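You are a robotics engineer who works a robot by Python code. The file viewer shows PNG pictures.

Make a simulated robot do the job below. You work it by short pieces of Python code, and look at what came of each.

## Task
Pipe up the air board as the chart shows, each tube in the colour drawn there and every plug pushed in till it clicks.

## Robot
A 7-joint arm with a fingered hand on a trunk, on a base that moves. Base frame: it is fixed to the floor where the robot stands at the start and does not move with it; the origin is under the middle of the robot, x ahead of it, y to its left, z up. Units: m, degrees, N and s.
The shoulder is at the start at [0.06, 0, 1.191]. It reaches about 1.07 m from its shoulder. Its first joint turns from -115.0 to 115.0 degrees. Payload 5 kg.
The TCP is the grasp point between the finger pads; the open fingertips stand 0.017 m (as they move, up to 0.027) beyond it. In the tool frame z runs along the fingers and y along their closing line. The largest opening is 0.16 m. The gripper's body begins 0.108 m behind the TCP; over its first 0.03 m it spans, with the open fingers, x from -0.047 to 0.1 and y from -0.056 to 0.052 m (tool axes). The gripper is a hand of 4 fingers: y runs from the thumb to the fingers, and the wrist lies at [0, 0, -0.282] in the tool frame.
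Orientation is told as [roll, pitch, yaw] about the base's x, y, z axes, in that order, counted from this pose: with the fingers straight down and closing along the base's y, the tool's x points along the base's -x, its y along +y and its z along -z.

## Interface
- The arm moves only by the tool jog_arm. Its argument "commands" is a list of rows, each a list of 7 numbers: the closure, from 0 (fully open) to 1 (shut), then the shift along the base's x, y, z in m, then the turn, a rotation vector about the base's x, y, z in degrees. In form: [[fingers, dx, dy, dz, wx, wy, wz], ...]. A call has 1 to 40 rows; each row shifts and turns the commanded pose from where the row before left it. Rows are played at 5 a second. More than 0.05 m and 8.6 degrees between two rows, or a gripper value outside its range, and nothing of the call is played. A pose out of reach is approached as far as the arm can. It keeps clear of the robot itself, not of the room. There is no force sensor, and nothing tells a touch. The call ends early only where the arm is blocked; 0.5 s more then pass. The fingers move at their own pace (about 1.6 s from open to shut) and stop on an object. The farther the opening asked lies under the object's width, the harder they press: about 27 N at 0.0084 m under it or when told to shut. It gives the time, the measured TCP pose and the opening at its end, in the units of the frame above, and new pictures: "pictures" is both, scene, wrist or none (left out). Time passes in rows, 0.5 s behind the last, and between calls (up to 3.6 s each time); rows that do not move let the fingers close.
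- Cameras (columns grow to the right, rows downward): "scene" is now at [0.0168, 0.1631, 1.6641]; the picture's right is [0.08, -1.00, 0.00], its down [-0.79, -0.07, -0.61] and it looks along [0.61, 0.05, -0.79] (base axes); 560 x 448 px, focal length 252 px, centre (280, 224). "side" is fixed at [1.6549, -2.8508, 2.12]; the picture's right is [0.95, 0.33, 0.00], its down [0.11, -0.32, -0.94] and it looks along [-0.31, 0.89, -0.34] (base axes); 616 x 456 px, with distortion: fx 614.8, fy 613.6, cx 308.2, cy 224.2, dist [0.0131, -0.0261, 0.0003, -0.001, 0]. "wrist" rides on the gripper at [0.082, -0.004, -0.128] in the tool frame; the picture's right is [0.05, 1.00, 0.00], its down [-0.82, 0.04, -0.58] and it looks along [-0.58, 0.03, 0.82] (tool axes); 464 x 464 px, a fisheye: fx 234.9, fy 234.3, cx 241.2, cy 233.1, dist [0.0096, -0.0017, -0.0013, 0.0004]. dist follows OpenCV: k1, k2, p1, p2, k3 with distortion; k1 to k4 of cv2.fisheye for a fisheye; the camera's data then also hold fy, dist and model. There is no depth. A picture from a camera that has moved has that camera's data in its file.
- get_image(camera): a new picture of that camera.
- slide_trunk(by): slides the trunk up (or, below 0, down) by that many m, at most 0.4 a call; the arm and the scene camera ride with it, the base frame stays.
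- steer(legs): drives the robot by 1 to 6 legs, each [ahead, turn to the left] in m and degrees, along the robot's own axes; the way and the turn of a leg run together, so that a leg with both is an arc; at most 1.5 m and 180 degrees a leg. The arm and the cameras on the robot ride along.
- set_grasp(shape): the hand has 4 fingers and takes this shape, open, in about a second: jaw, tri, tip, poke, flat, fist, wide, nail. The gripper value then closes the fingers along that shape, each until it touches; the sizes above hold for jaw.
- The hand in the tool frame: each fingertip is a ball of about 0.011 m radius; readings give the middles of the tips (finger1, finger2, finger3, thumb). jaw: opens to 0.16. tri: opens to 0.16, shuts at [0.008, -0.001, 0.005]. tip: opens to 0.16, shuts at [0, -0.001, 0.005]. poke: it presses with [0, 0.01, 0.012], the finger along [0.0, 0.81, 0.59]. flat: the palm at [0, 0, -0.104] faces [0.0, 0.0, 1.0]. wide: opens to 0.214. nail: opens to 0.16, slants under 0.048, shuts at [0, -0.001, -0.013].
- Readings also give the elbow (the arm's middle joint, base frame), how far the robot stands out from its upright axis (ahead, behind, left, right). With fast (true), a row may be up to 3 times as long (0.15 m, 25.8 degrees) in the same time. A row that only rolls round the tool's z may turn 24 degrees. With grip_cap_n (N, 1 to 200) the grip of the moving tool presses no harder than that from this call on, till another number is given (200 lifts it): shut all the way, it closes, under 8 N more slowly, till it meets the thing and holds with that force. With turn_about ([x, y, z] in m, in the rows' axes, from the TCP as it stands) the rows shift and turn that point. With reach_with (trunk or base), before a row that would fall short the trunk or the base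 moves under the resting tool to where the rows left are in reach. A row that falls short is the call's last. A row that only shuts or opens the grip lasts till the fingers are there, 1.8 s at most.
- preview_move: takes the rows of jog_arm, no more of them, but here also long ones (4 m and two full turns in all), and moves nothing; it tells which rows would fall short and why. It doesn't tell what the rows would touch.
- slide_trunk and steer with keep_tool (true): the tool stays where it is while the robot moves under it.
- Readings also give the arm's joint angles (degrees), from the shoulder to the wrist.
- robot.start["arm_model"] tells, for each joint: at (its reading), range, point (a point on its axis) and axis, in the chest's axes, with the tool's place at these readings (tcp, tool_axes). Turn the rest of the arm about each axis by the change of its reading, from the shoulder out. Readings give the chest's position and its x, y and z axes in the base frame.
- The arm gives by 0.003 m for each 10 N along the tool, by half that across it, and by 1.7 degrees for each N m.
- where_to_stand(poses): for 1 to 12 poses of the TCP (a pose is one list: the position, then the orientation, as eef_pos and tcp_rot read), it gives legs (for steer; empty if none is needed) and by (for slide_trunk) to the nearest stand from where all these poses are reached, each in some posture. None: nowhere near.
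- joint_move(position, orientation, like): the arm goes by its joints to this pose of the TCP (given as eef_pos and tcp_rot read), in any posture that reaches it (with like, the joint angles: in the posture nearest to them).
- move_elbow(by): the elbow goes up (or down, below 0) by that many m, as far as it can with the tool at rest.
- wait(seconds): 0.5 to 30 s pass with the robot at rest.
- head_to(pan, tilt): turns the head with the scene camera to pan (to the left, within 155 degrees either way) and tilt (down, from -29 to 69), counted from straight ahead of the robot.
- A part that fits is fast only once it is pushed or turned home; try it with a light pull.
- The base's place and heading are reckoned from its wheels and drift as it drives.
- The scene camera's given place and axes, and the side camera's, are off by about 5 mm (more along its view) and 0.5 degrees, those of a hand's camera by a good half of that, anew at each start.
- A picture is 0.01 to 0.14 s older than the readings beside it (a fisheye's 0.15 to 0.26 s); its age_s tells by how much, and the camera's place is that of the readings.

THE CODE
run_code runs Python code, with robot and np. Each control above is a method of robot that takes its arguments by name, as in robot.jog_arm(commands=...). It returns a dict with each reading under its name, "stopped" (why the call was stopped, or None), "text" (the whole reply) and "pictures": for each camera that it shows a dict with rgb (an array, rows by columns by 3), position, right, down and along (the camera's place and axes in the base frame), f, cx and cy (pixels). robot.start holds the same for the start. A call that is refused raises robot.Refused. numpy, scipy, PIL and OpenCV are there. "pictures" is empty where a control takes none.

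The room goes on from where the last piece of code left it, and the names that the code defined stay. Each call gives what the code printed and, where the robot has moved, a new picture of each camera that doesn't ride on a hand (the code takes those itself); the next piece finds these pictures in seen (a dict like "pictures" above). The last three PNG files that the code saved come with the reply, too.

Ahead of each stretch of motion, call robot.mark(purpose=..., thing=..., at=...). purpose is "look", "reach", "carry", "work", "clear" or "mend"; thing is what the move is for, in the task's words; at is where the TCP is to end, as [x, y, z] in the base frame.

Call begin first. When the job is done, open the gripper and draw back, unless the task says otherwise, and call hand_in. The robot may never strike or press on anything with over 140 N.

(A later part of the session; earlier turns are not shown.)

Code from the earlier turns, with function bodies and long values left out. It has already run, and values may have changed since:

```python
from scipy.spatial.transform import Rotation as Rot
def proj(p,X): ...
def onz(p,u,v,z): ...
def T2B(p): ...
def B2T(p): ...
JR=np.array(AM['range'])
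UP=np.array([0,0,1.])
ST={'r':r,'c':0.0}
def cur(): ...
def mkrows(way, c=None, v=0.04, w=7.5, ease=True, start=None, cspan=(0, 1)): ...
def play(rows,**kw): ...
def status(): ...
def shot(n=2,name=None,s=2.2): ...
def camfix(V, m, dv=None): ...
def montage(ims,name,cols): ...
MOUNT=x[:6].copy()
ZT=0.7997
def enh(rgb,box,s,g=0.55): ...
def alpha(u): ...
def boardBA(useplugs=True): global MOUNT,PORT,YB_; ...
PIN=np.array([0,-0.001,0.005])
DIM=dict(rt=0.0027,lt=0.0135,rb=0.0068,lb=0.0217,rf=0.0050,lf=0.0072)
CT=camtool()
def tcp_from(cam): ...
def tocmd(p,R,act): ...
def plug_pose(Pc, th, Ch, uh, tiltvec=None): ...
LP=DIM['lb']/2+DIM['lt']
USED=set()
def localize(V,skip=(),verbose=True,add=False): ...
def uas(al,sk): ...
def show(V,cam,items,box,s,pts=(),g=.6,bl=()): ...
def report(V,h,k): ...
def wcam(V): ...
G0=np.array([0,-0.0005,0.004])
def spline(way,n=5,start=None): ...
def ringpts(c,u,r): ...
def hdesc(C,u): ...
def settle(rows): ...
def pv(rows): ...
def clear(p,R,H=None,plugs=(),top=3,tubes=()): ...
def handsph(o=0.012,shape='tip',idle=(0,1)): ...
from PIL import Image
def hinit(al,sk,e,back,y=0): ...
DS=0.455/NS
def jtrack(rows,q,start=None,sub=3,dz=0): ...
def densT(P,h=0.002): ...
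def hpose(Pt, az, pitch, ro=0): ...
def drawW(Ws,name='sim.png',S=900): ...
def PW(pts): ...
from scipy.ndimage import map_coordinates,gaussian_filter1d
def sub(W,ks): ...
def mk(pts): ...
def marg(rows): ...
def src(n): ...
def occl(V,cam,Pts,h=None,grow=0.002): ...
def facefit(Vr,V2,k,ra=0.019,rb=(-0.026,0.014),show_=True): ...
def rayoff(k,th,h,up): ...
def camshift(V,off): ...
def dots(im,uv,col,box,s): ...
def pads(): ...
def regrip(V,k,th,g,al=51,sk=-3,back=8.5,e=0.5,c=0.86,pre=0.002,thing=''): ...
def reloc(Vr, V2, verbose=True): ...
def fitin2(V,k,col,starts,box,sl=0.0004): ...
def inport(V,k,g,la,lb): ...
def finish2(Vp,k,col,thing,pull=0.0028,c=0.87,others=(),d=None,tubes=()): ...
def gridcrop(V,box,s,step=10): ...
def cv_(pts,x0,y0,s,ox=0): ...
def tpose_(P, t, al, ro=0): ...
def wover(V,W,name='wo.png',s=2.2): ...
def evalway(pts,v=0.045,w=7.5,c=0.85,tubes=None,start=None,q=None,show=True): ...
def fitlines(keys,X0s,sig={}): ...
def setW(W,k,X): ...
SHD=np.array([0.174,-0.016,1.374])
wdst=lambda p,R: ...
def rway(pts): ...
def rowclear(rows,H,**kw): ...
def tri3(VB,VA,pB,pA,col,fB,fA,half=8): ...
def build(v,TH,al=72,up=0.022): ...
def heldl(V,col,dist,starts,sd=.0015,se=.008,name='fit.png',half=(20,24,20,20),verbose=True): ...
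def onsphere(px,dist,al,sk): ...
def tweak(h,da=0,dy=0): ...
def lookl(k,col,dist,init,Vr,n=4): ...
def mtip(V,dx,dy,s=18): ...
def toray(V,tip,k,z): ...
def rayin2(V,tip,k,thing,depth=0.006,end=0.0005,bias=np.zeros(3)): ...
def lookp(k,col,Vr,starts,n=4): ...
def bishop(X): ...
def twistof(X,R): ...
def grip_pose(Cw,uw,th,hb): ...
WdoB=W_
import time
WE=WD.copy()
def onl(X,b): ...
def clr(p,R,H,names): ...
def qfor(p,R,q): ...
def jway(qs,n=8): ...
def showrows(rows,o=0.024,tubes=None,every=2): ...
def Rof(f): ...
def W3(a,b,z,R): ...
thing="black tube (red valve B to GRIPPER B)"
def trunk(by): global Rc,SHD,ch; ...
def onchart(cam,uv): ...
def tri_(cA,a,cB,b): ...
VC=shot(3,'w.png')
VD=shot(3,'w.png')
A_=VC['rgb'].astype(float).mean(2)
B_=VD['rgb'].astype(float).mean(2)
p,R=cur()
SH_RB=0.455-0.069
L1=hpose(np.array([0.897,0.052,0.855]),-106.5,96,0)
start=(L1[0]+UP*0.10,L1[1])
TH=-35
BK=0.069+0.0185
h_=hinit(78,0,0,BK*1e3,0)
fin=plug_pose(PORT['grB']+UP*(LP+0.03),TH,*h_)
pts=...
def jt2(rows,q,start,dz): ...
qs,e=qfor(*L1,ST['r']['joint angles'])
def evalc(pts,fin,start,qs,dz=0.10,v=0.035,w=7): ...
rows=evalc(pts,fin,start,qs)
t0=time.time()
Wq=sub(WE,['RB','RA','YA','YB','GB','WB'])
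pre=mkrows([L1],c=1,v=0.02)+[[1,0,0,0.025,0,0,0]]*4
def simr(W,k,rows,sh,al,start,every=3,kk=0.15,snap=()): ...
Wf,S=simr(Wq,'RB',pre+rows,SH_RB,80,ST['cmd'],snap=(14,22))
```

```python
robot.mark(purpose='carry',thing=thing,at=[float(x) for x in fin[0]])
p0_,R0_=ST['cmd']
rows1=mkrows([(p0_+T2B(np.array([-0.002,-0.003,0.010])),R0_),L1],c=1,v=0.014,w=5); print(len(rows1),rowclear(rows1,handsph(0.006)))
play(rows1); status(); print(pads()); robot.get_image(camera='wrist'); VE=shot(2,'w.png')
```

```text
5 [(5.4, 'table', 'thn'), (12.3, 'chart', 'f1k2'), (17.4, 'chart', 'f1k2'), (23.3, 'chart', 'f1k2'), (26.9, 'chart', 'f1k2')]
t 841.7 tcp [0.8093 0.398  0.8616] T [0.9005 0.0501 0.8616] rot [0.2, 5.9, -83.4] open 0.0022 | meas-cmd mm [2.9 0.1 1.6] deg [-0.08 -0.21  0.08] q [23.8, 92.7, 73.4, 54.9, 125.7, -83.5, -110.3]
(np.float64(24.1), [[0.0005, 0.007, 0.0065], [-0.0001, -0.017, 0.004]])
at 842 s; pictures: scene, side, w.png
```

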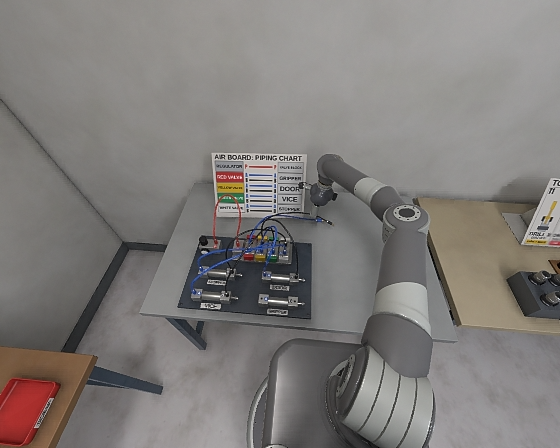

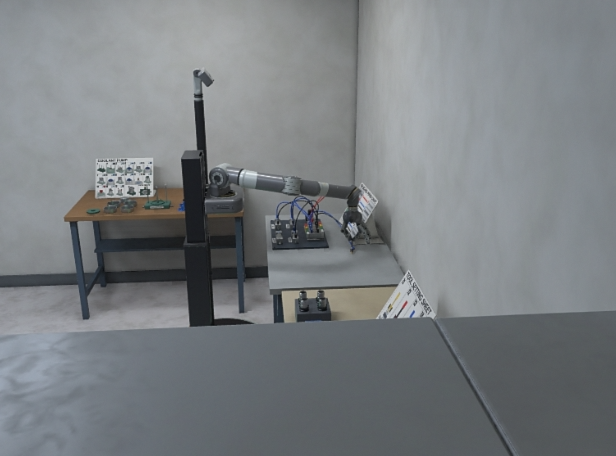

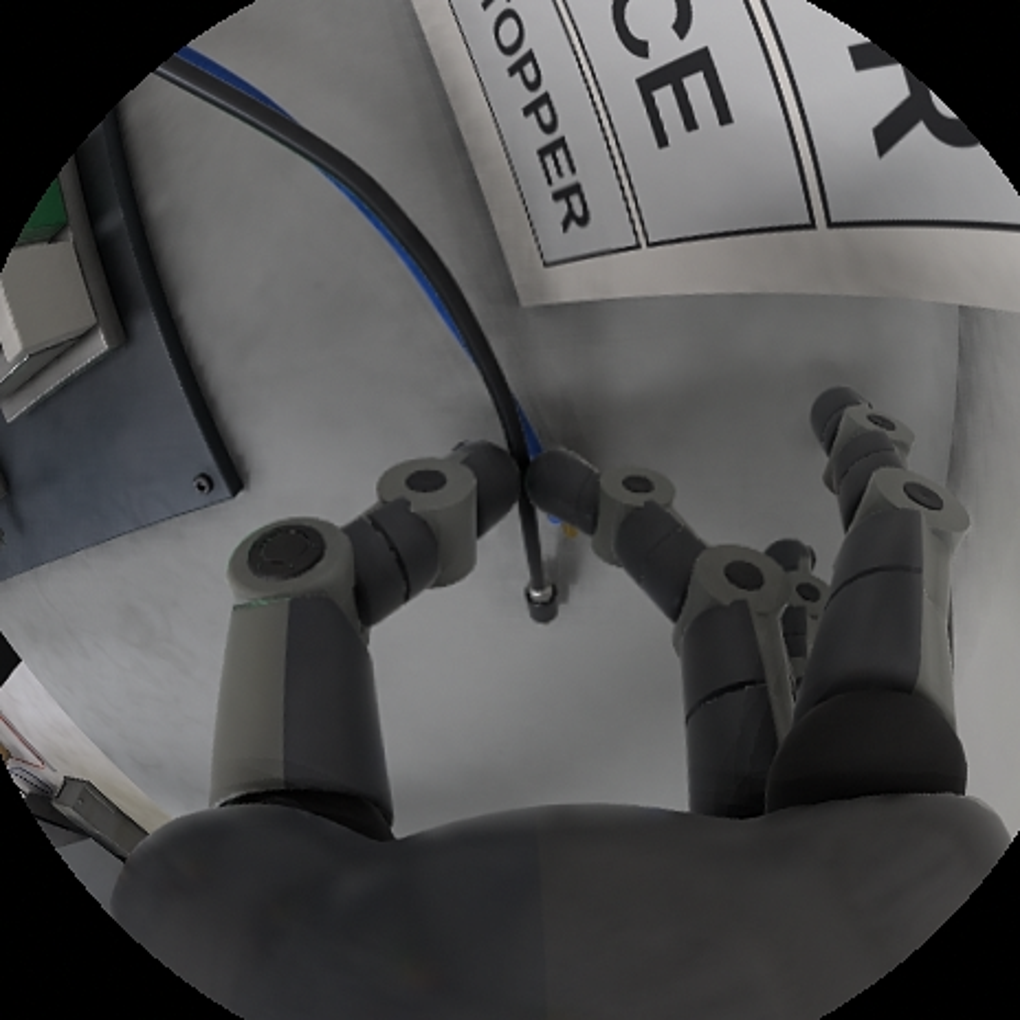

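```python
trunk(0.10); print(pads()); robot.get_image(camera='wrist'); VF=shot(2,'w.png')
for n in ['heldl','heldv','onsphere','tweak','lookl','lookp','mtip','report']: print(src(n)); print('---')
```

```text
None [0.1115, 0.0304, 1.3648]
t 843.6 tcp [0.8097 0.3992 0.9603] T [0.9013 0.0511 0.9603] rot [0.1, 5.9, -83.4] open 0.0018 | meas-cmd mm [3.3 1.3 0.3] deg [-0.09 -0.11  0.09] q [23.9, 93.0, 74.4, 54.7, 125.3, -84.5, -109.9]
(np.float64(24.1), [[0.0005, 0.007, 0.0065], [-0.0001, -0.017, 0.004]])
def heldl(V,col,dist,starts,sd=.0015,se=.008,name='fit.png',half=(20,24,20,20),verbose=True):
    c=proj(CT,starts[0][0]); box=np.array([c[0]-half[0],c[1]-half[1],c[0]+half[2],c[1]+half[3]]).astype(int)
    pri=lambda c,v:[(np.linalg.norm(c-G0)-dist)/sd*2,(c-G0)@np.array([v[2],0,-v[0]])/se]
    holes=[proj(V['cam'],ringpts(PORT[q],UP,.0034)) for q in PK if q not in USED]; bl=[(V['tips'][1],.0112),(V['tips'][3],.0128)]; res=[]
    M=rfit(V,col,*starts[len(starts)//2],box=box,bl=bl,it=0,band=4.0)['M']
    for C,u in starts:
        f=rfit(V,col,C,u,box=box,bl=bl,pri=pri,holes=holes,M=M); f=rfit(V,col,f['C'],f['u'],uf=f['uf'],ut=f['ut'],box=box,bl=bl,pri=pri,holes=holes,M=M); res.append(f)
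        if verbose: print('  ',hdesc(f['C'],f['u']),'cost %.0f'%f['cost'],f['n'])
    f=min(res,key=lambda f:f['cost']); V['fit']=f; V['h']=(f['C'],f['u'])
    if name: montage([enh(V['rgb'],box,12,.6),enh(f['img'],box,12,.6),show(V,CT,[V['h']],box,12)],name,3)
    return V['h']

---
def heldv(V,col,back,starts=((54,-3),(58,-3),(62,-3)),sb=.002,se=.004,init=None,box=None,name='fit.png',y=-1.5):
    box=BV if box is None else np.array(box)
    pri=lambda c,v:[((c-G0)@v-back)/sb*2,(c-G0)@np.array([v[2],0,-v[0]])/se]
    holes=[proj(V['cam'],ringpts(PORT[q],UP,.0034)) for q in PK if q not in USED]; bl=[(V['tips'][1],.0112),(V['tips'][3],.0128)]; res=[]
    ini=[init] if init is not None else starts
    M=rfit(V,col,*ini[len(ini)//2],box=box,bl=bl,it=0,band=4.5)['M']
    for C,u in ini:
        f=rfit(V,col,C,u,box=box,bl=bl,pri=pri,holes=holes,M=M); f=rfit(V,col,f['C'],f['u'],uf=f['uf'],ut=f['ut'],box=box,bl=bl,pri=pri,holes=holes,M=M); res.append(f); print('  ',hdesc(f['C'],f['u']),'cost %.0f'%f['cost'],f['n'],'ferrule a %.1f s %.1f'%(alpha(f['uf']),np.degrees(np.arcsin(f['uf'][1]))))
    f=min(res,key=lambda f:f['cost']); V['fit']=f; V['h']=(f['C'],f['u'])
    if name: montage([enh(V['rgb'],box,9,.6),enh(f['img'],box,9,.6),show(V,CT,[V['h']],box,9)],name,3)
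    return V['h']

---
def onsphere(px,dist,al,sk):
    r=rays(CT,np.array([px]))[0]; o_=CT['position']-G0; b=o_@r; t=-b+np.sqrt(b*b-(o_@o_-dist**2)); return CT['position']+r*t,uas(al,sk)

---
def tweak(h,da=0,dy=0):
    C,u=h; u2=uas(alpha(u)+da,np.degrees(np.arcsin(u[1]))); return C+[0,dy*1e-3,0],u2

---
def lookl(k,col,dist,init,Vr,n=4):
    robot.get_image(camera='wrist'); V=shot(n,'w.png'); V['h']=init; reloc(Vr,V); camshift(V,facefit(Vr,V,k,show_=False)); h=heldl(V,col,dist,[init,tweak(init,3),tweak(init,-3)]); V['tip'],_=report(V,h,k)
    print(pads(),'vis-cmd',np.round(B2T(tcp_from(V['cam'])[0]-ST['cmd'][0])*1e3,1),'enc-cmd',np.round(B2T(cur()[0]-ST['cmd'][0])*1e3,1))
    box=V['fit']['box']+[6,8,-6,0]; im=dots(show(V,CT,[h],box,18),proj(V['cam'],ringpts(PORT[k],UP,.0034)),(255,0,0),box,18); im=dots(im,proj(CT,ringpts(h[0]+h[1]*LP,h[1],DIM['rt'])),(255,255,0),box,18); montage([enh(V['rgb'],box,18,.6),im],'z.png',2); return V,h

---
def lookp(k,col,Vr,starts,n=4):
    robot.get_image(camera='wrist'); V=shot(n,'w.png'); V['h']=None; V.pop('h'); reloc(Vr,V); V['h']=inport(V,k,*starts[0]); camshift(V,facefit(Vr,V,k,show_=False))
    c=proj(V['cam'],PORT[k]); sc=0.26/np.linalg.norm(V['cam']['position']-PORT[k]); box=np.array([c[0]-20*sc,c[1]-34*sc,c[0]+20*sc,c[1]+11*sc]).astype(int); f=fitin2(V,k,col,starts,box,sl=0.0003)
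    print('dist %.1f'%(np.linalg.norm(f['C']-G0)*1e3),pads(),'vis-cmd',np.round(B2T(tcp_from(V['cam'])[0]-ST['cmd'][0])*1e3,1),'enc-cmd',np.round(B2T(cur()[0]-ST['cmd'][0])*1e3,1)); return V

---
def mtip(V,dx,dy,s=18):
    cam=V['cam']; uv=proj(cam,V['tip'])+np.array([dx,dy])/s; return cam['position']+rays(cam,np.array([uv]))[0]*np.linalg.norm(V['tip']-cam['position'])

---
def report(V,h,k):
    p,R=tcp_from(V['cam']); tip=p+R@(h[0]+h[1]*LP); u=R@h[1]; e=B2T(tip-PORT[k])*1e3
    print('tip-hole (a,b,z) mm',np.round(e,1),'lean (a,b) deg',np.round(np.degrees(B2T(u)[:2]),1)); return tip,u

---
at 844 s; pictures: scene, side, w.png
```

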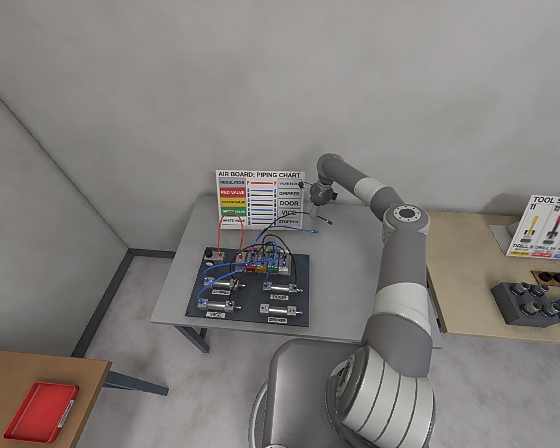

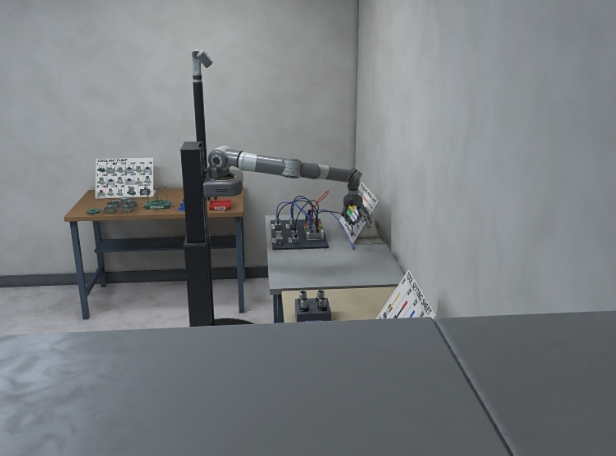

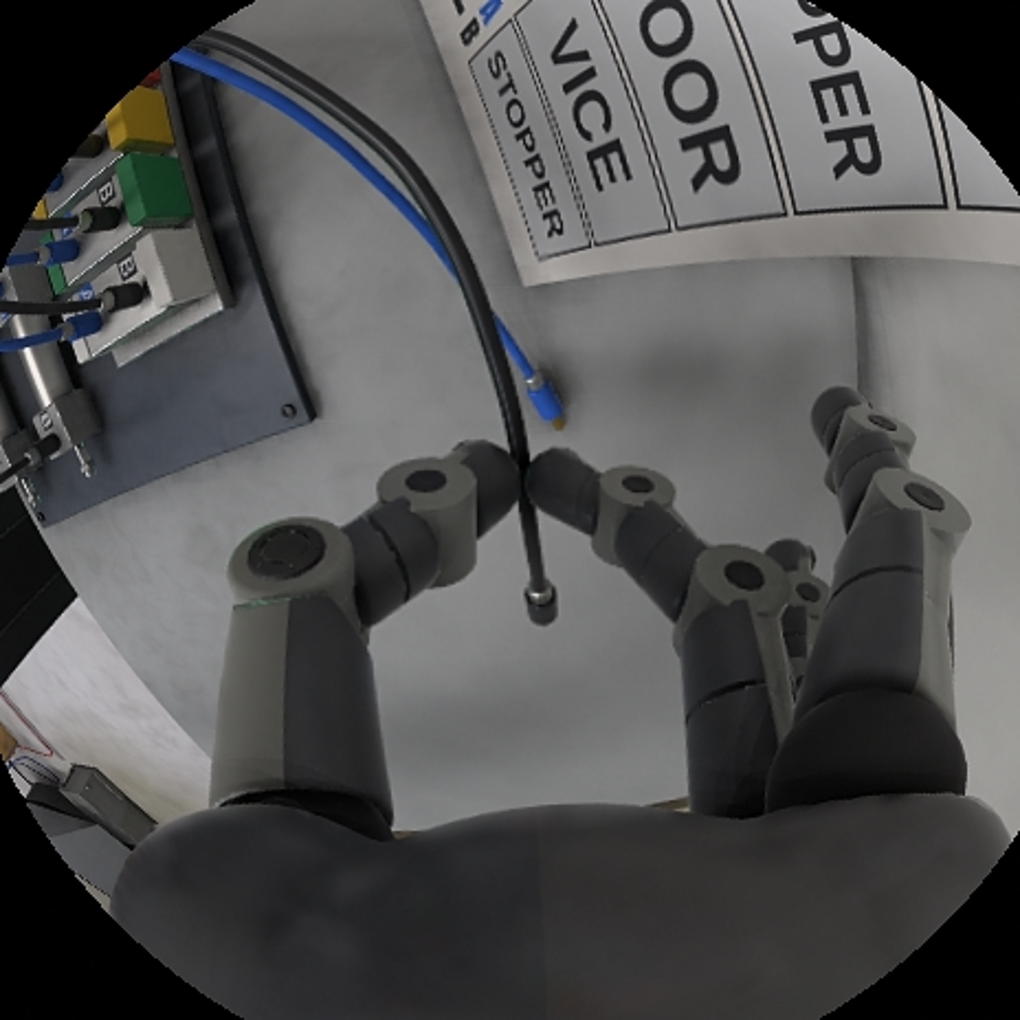

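```python
for px_,d_ in (((541,608),0.0875),((538,588),0.069),((532,540),0.035)):
    C_,_=onsphere(PW([px_])[0],d_,60,0); v_=(C_-G0)/np.linalg.norm(C_-G0); print(np.round(C_*1e3,1),'chord alpha %.1f'%alpha(v_))
VF['cam']=wcam(VF)
h=heldl(VF,'k',0.0875,[onsphere(PW([(541,608)])[0],0.0875,a_,3) for a_ in (50,58,66)],sd=.004,se=.02)
print(np.linalg.norm(h[0]-G0))
print('RA plug',B2T(onz(VF['cam'],*PW([(546,402)])[0],ZT+0.0068)))
```

```text
[-82.2   6.3  33.1] chord alpha 70.5
[-64.7   3.9  27.5] chord alpha 70.0
[-32.1  -0.4  18. ] chord alpha 66.4
   alpha 66.8 skew 6.4 e -3.2 back 88.3 y -2.5 tip [-104.4    9.5   45.3] cost 370 430
   alpha 67.7 skew 7.0 e -1.6 back 88.4 y -3.5 tip [-104.5    9.7   45.1] cost 313 430
   alpha 67.9 skew 7.0 e -1.2 back 88.8 y -3.5 tip [-104.9    9.7   45.4] cost 313 430
0.0888859117940039
RA plug [0.9048 0.0308 0.8065]
at 844 s; pictures: fit.png
```

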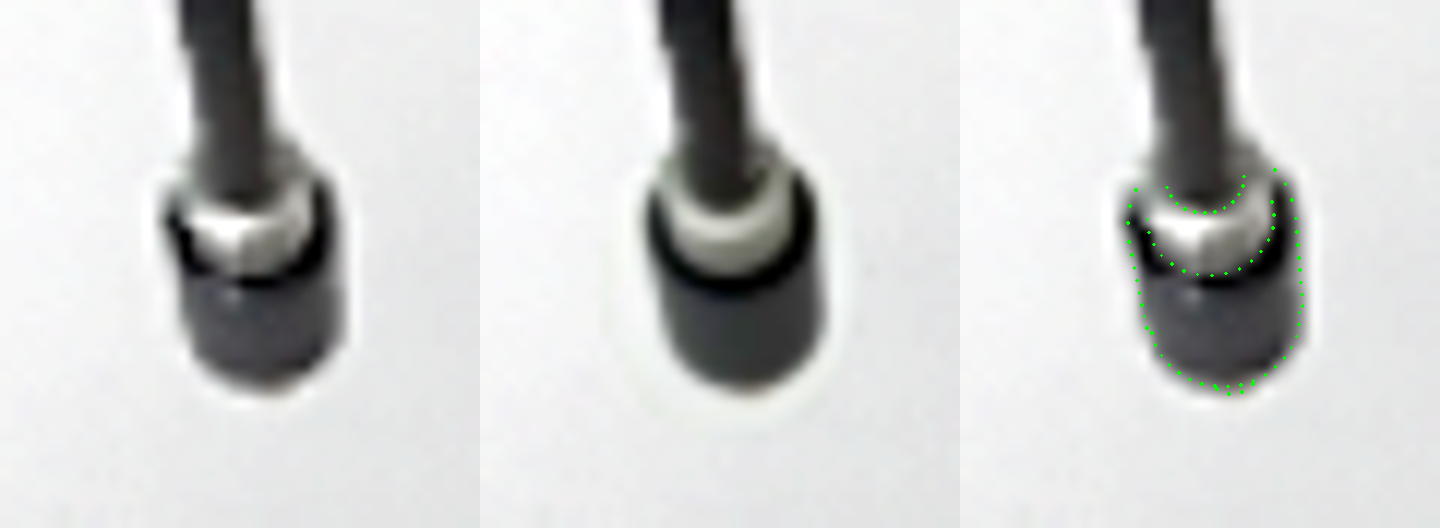

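```python
u_=uas(72,8); h_=(np.array([0,-0.004,0.005])+u_*0.088,u_); fin=plug_pose(PORT['grB']+UP*(LP+0.028),TH,*h_); print(B2T(fin[0]))
pts=[(0.83,0.10,1.07,235,96,0),(0.73,0.17,1.165,205,100,0),(0.62,0.23,1.185,175,115,0),(0.535,0.225,1.13,153,138,0),(0.492,0.17,1.04,146,155,0)]
rows=evalc(pts,fin,ST['cmd'],np.array(ST['r']['joint angles']),dz=0)
t=pv(rows); print(t)
if t.startswith('every'):
    robot.mark(purpose='carry',thing=thing,at=[float(x) for x in fin[0]])
    play(rows); status(); print(pads()); robot.get_image(camera='wrist'); V=shot(4,'w.png')
```

```text
[0.4713 0.1163 0.9887]
0 [0.89  0.057 0.974] tilt 6 to 71 root 0.327 wd 0.72 [26, 91, 74, 60, 126, -84, -105] el [ 0.54 -0.15  1.35]
2 [0.859 0.079 1.031] tilt 6 to 63 root 0.315 wd 0.68 [29, 83, 73, 72, 128, -84, -88] el [ 0.53 -0.17  1.4 ]
4 [0.823 0.104 1.084] tilt 6 to 53 root 0.311 wd 0.64 [31, 75, 73, 83, 131, -82, -72] el [ 0.52 -0.18  1.45]
6 [0.782 0.133 1.131] tilt 7 to 41 root 0.313 wd 0.60 [32, 67, 73, 93, 134, -79, -54] el [ 0.5  -0.17  1.51]
8 [0.736 0.164 1.166] tilt 10 to 27 root 0.319 wd 0.55 [33, 57, 73, 103, 135, -72, -35] el [ 0.47 -0.16  1.56]
10 [0.689 0.194 1.186] tilt 14 to 13 root 0.324 wd 0.50 [31, 47, 73, 113, 132, -64, -14] el [ 0.44 -0.14  1.62]
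12 [0.643 0.219 1.192] tilt 20 to 1 root 0.327 wd 0.45 [26, 36, 70, 122, 125, -57, 10] el [ 0.41 -0.09  1.67]
14 [0.602 0.234 1.186] tilt 28 to -9 root 0.329 wd 0.41 [13, 29, 63, 129, 118, -57, 39] el [ 0.38 -0.03  1.7 ]
16 [0.564 0.237 1.168] tilt 38 to -19 root 0.327 wd 0.38 [-6, 29, 54, 133, 115, -69, 69] el [0.38 0.04 1.69]
18 [0.529 0.224 1.129] tilt 49 to -27 root 0.317 wd 0.38 [-26, 38, 41, 134, 118, -87, 98] el [0.4  0.12 1.65]
20 [0.5   0.195 1.074] tilt 60 to -33 root 0.306 wd 0.40 [-42, 51, 29, 132, 123, -98, 119] el [0.4  0.21 1.58]
22 [0.481 0.154 1.023] tilt 68 to -34 root 0.312 wd 0.41 [-52, 63, 20, 129, 125, -101, 137] el [0.39 0.28 1.5 ]
24 [0.471 0.116 0.989] tilt 72 to -35 root 0.327 wd 0.42 [-57, 72, 14, 128, 125, -101, 150] el [0.37 0.31 1.45]
25 [0.471 0.116 0.989] tilt 72 to -35 root 0.327 wd 0.42 [-57, 72, 14, 128, 125, -101, 150] el [0.37 0.31 1.45]
rows 26 margin [55, 46, 73, 13, 29, 63, 22] err 0.0000 maxstep 15
every row is in reach
t 849.2 tcp [0.3905 0.2913 0.9891] T [0.4733 0.1156 0.9891] rot [-24.7, 70.3, 142.1] open 0.0018 | meas-cmd mm [2.1 0.1 0.4] deg [ 0.1  -0.01  0.11] q [-57.1, 71.9, 13.6, 127.8, 125.0, -100.3, 150.2]
(np.float64(24.1), [[0.0005, 0.007, 0.0065], [-0.0001, -0.017, 0.004]])
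at 849 s; pictures: scene, side, w.png
```

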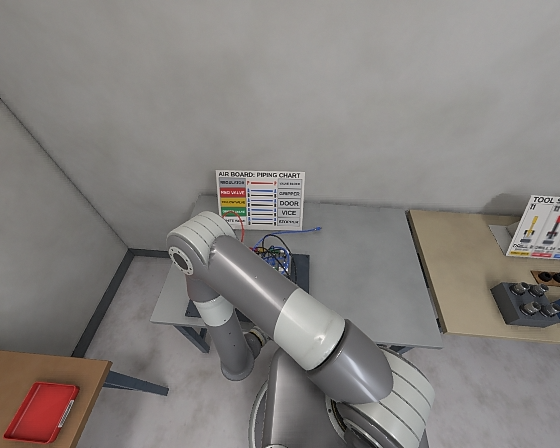

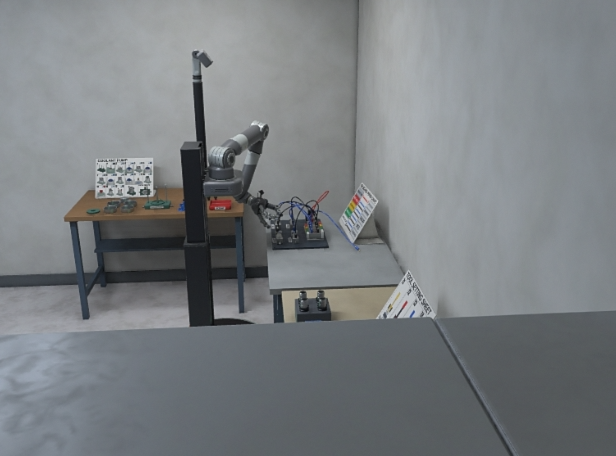

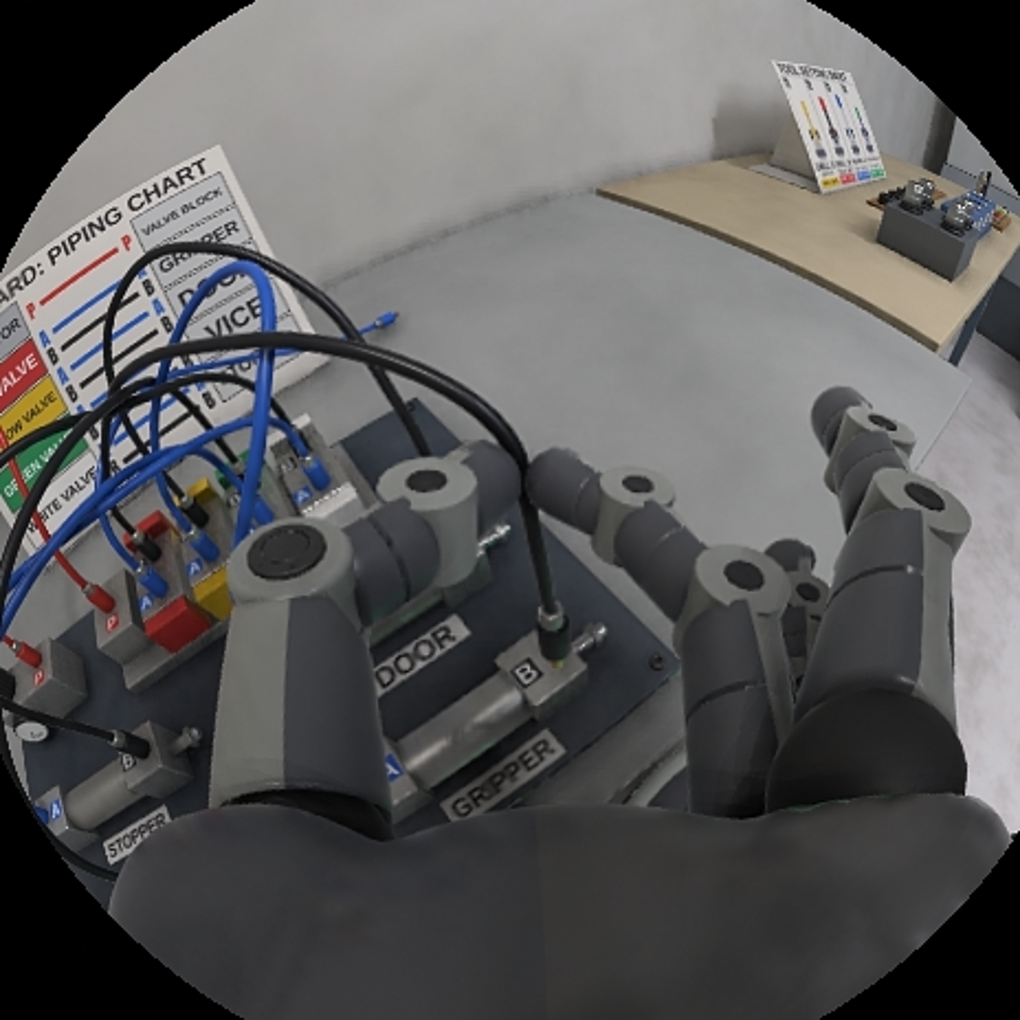

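```python
V=shot(8); V['cam']=wcam(V)
Wr=dict(WdoB); Wr['cam']=camfix(Wr,MOUNT); localize(Wr)
C_,_=onsphere(PW([(554,640)])[0],0.088,60,0); print('chord',alpha((C_-G0)/np.linalg.norm(C_-G0)))
h=heldl(V,'k',0.088,[onsphere(PW([(554,638)])[0],0.088,a_,12) for a_ in (76,82,88)],sd=.002,se=.02)
off=facefit(Wr,V,'grB'); camshift(V,off); V['tip'],_=report(V,h,'grB')
box=np.array([220,265,285,330]); im=dots(show(V,CT,[h],box,14),proj(V['cam'],ringpts(PORT['grB'],UP,.0034)),(255,0,0),box,14); montage([enh(V['rgb'],box,14,.6),im],'z.png',2)
```

```text
loc {'grB': [0.1, 0.1]} dv [-1.05 -1.94  0.24  0.13 -0.15  0.04]
chord 80.96122776640514
   alpha 83.0 skew 8.7 e 5.2 back 87.8 y -1.0 tip [-109.5   15.6   22.7] cost 473 669
   alpha 82.9 skew 8.8 e 4.9 back 87.5 y -1.0 tip [-109.2   15.6   22.5] cost 474 669
   alpha 83.0 skew 8.7 e 5.1 back 87.8 y -0.9 tip [-109.5   15.5   22.7] cost 473 669
face shift (a,b) mm [-0.23 -0.43] gain 0.32 rms 5.61 n 5882
tip-hole (a,b,z) mm [-11.4   6.5  28.6] lean (a,b) deg [-8.9  5.9]
at 849 s; pictures: fit.png, face.png, z.png
```

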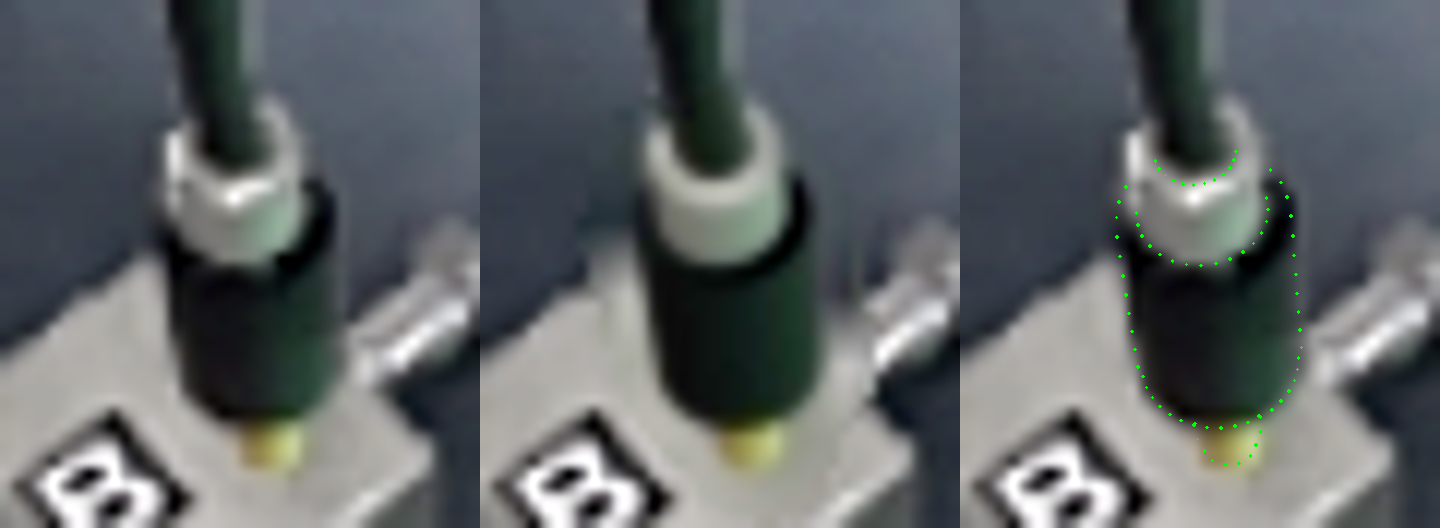

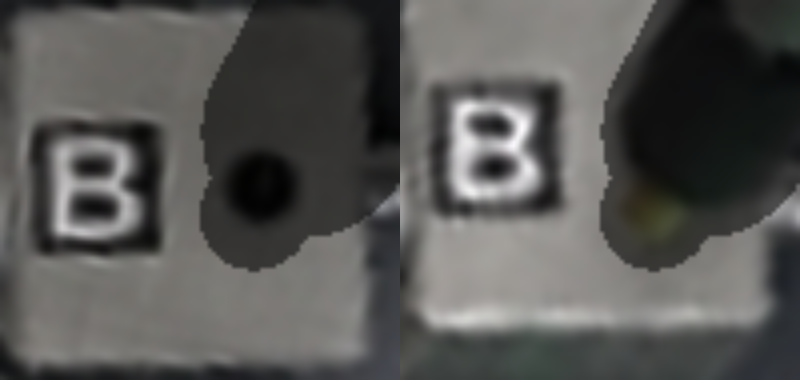

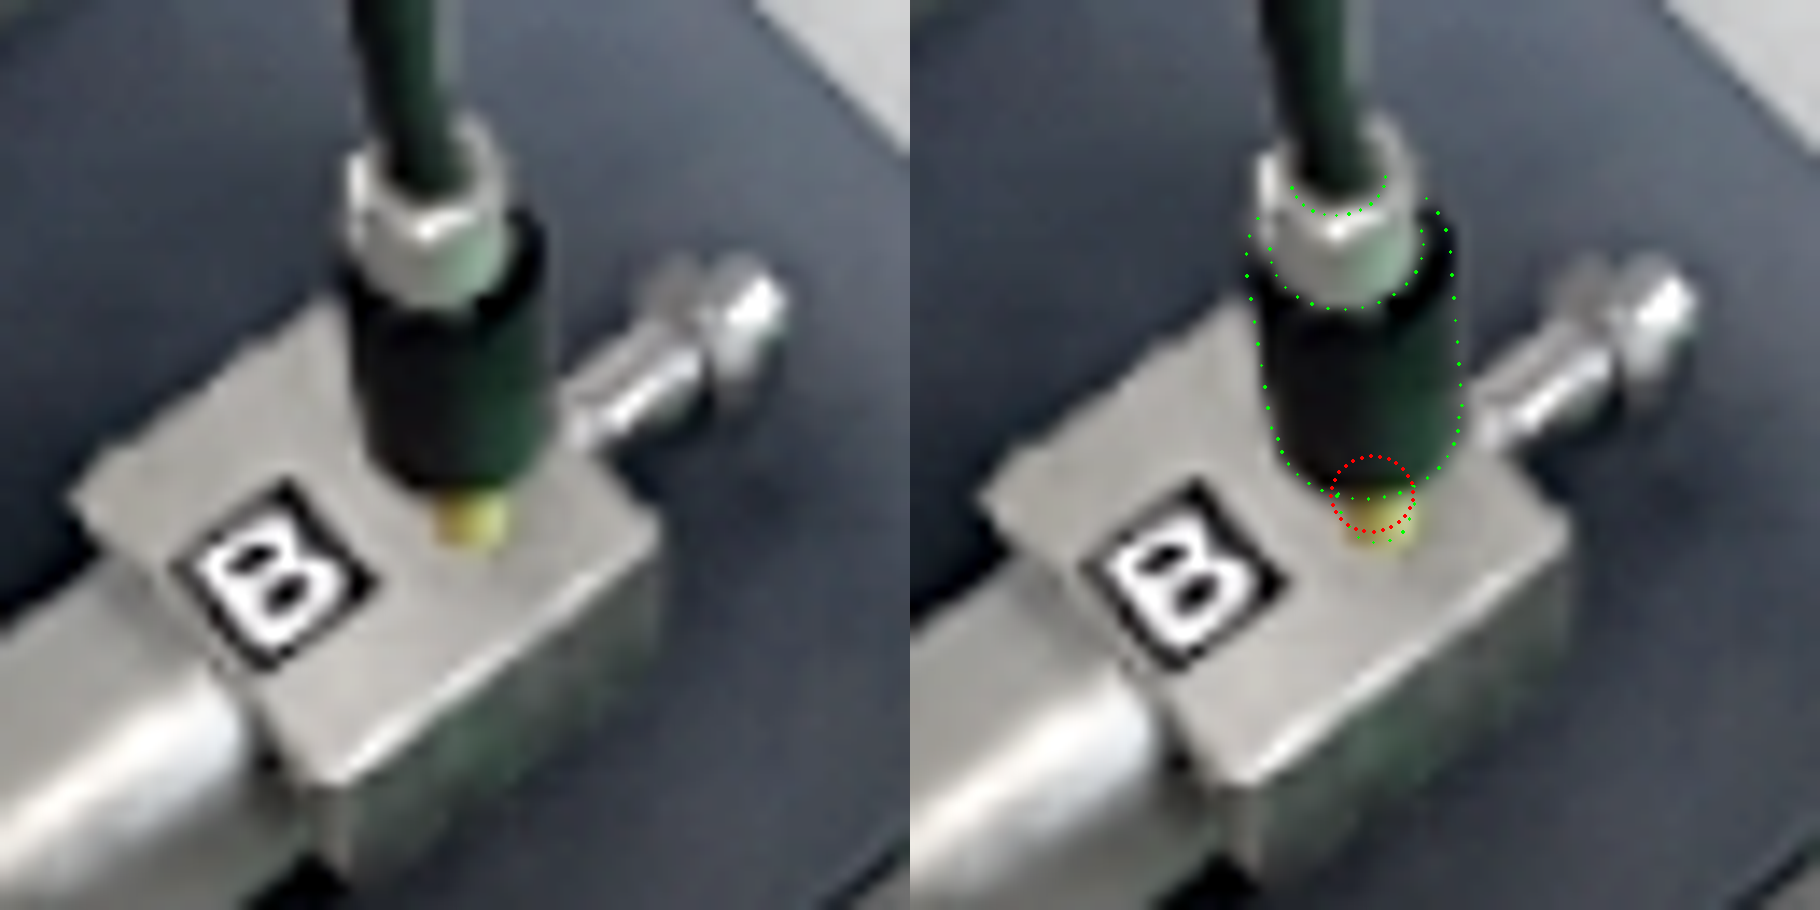

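```python
def facefit2(Vr,V2,k,rng=6,**kw):
    sg=1 if k[2]=='A' else -1; A,B=np.meshgrid(np.arange(-.021,.021,.0008),np.arange(-.028,.016,.0008)*sg,indexing='ij'); Pts=PORT[k]+T2B(np.stack([A.ravel(),B.ravel(),0*A.ravel()],1))
    ok=~(occl(Vr,Vr['cam'],Pts)|occl(V2,V2['cam'],Pts)); I0=np.log(Vr['rgb'].mean(2)+15); I1=np.log(V2['rgb'].mean(2)+15)
    s=lambda I,c,P:map_coordinates(I,proj(c,P)[:,::-1].T,order=1,mode='nearest'); F=s(I0,Vr['cam'],Pts[ok]); best=(-2,)
    for a in np.arange(-rng,rng+.1,.75):
        for b in np.arange(-rng,rng+.1,.75):
            o_=T2B(np.array([a,b,0.]))*1e-3; c=np.corrcoef(F,s(I1,V2['cam'],Pts[ok]+o_))[0,1]
            if c>best[0]: best=(c,a,b,o_)
    print('coarse',np.round(best[:3],2)); camshift(V2,best[3]); camshift(V2,facefit(Vr,V2,k,**kw))
V['cam']=camfix(V,MOUNT); facefit2(Wr,V,'grB'); V['tip'],_=report(V,h,'grB')
print('vis-enc',np.round(B2T(tcp_from(V['cam'])[0]-cur()[0])*1e3,1))
```

```text
coarse [0.77 3.75 0.  ]
face shift (a,b) mm [-0.12 -0.39] gain 0.99 rms 2.34 n 5561
tip-hole (a,b,z) mm [-15.3   6.4  28.6] lean (a,b) deg [-8.9  5.9]
vis-enc [-1.7  0.1 -0.8]
at 849 s; pictures: face.png
```

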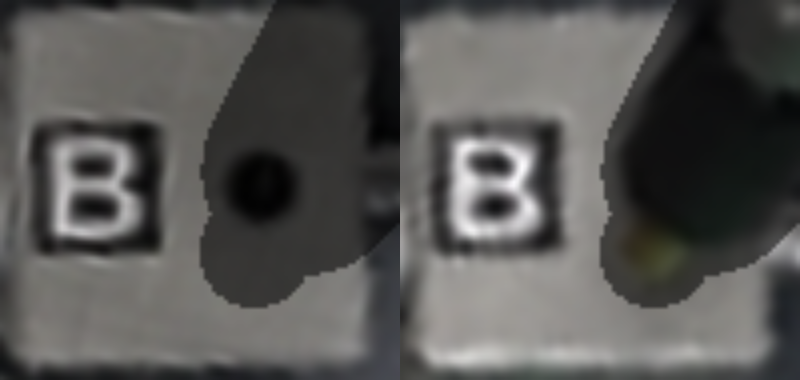

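```python
VrB=Wr
def rotin(h,da):
    Q=Rot.from_rotvec([0,-np.radians(da),0]).as_matrix(); u2=Q@h[1]; Q2=Rot.from_rotvec([0,-np.radians(da*.65),0]).as_matrix(); return G0+Q2@(h[0]-G0),u2
h2=rotin(h,1.5); print(hdesc(*h2))
act=tcp_from(V['cam']); off=rayoff('grB',TH,h2,0.009)*0.009
p,R=plug_pose(PORT['grB']+off+UP*(LP+0.009),TH,*h2); pc,Rcm=tocmd(p,R,act); rows=settle(mkrows([(pc,Rcm)],v=0.008,w=4)); print(len(rows),B2T(p-act[0]),marg(rows)[0],pv(rows))
play(rows); status()
robot.get_image(camera='wrist'); V1=shot(5,'w.png'); V1['h']=h2; V1['cam']=wcam(V1); facefit2(VrB,V1,'grB',show_=False); h=heldl(V1,'k',0.088,[h2,tweak(h2,3),tweak(h2,-3)],se=.02); V1['tip'],_=report(V1,h,'grB')
def zshow(V,h,k):
    box=V['fit']['box']+[6,8,-6,4]; im=dots(show(V,CT,[h],box,18),proj(V['cam'],ringpts(PORT[k],UP,.0034)),(255,0,0),box,18); im=dots(im,proj(CT,ringpts(h[0]+h[1]*LP,h[1],DIM['rt'])),(255,255,0),box,18); montage([enh(V['rgb'],box,18,.6),im],'z.png',2)
zshow(V1,h,'grB'); print(pads())
```

```text
alpha 84.5 skew 8.7 e 5.9 back 87.8 y -0.9 tip [-109.9   15.5   20.6]
6 [-0.0077  0.0087 -0.0195] [ 44.8161  72.5743 133.8384  20.7592  26.2222  56.7111  19.3658] every row is in reach
t 850.8 tcp [0.3809 0.2963 0.9699] T [0.4664 0.1239 0.9699] rot [-57.0, 79.3, 110.5] open 0.0018 | meas-cmd mm [3.  0.1 0.7] deg [0.39 0.08 0.02] q [-66.7, 82.1, 8.7, 116.6, 137.2, -107.3, 153.2]
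coarse [0.72 2.25 1.5 ]
face shift (a,b) mm [ 0.07 -0.07] gain 0.93 rms 2.61 n 6482
   alpha 87.3 skew 9.3 e 8.2 back 87.7 y -1.7 tip [-110.4   15.8   17.6] cost 371 717
   alpha 87.1 skew 9.3 e 7.9 back 87.6 y -1.7 tip [-110.2   15.8   17.6] cost 372 717
   alpha 87.2 skew 9.3 e 8.2 back 87.7 y -1.8 tip [-110.3   15.9   17.6] cost 371 717
tip-hole (a,b,z) mm [-6.3  3.9  8.5] lean (a,b) deg [-2.6  1.5]
(np.float64(24.1), [[0.0005, 0.007, 0.0065], [-0.0001, -0.017, 0.004]])
at 851 s; pictures: scene, side, w.png, fit.png, z.png
```

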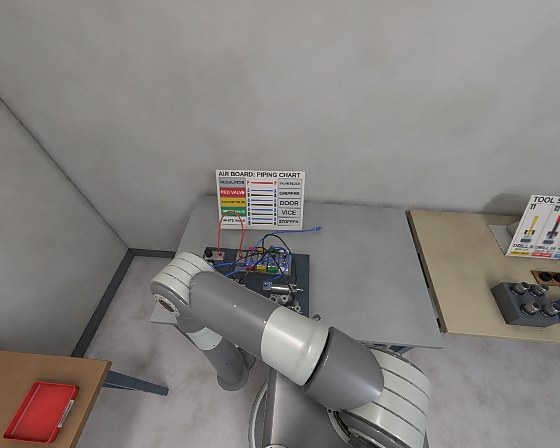

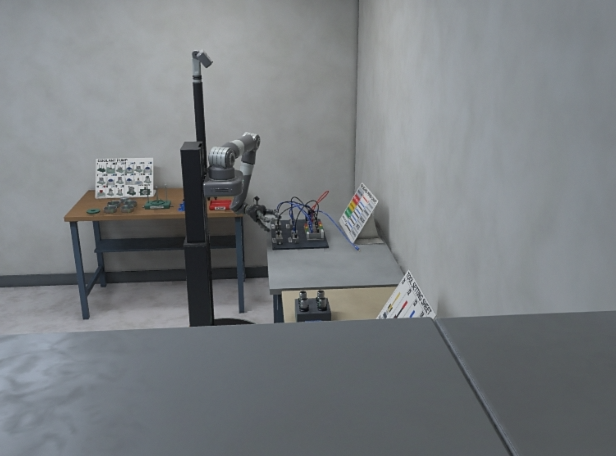

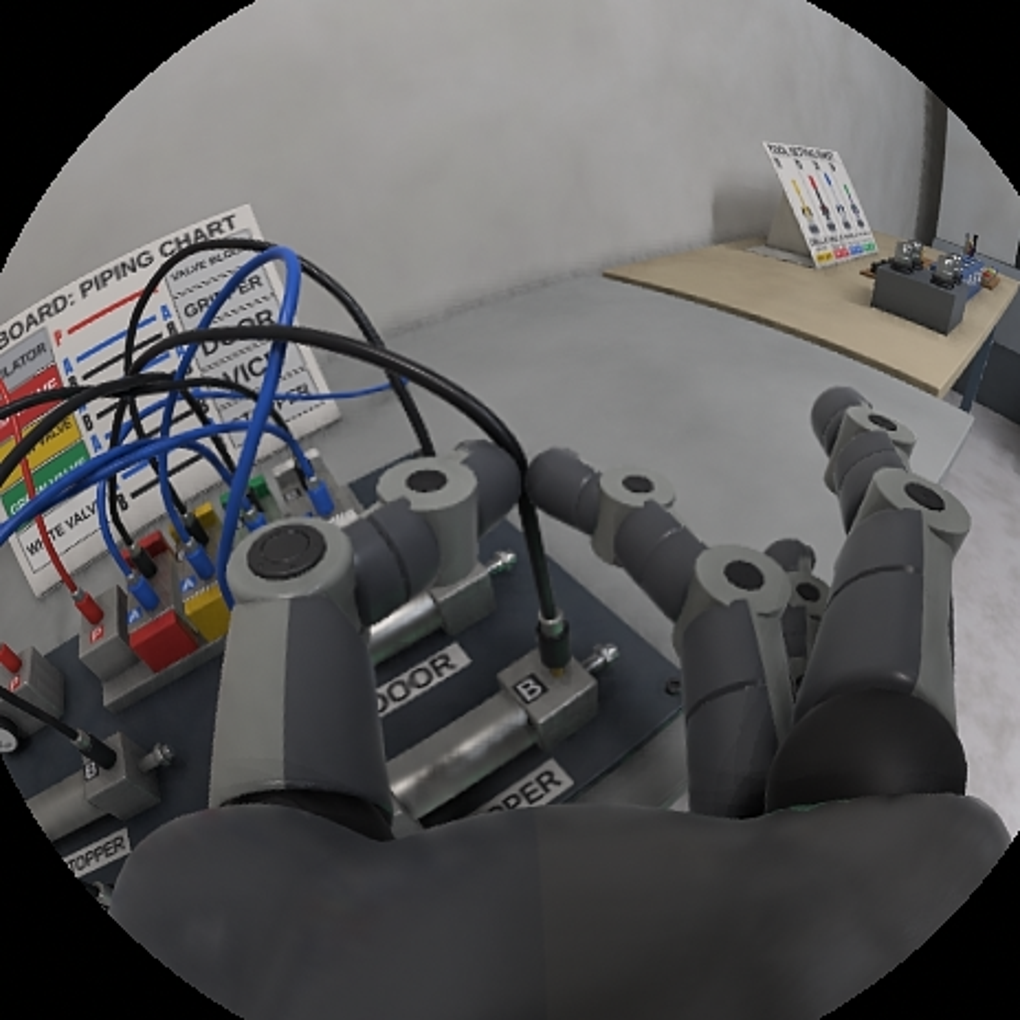

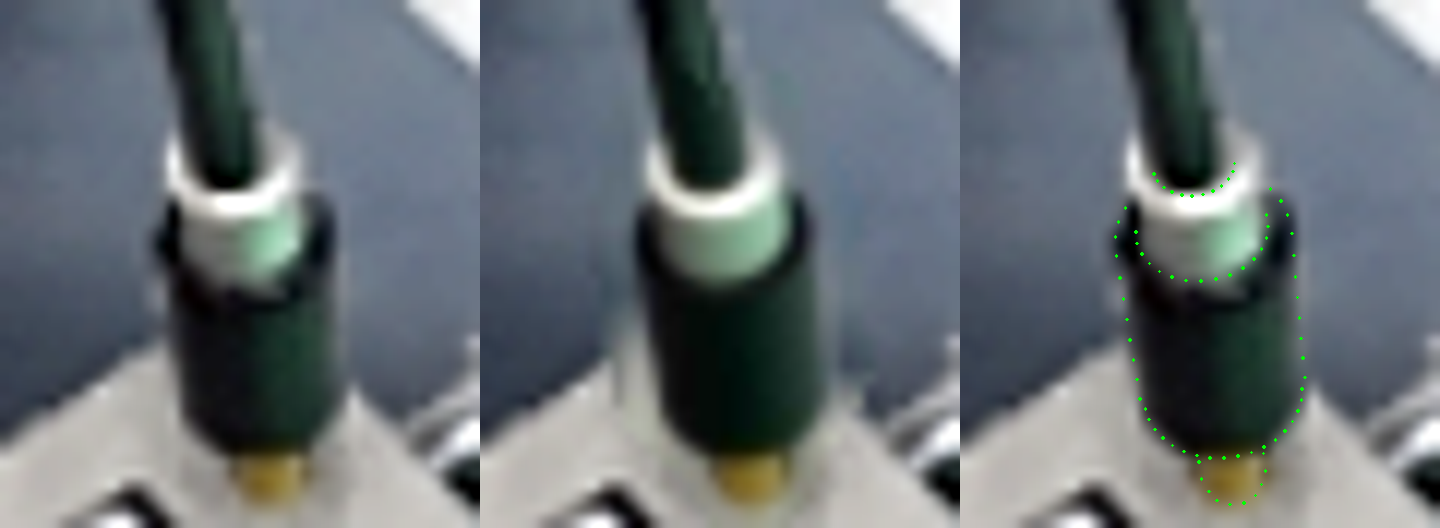

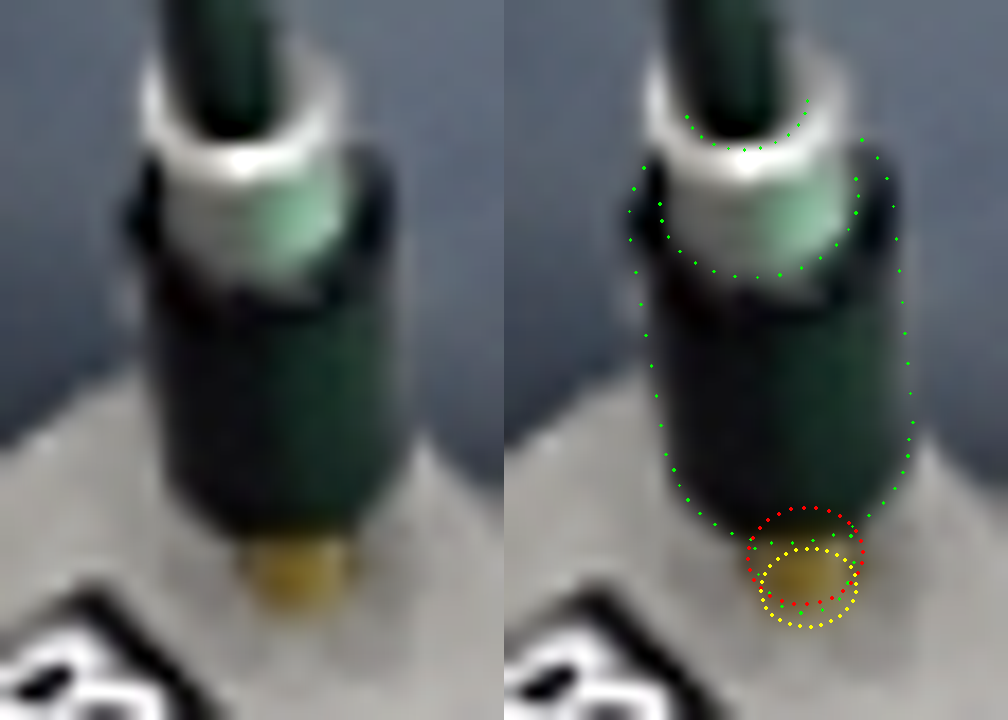

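```python
V=V1; tip=mtip(V,-3,0); toray(V,tip,'grB',0.003)
def lookf(k,col,dist,init,Vr,n=4):
    robot.get_image(camera='wrist'); V=shot(n); V['h']=init; V['cam']=wcam(V); facefit2(Vr,V,k,show_=False); h=heldl(V,col,dist,[init,tweak(init,-3)],se=.02); V['tip'],_=report(V,h,k); zshow(V,h,k)
    print(pads(),'vis-cmd',np.round(B2T(tcp_from(V['cam'])[0]-ST['cmd'][0])*1e3,1)); return V,h
V,h=lookf('grB','k',0.088,h,VrB)
```

```text
move [ 4.6 -3.1 -5.6]
t 851.3 tcp [0.3863 0.2943 0.965 ] T [0.4706 0.12   0.965 ] rot [-56.9, 79.3, 110.7] open 0.0018 | meas-cmd mm [ 2.9 -0.9  1.4] deg [0.38 0.1  0.12] q [-66.3, 82.8, 8.2, 116.2, 136.3, -106.8, 153.1]
coarse [0.73 3.   0.75]
face shift (a,b) mm [ 0.03 -0.32] gain 0.92 rms 2.64 n 6442
   alpha 88.1 skew 8.7 e 9.1 back 87.7 y -1.2 tip [-110.5   15.3   16.9] cost 354 686
   alpha 88.1 skew 8.7 e 9.1 back 87.7 y -1.2 tip [-110.6   15.3   17. ] cost 354 686
tip-hole (a,b,z) mm [-2.3  2.3  4.3] lean (a,b) deg [-3.   2.4]
(np.float64(24.1), [[0.0005, 0.007, 0.0065], [-0.0001, -0.017, 0.004]]) vis-cmd [ 1.1 -1.4  0.8]
at 851 s; pictures: scene, side, fit.png, z.png
```

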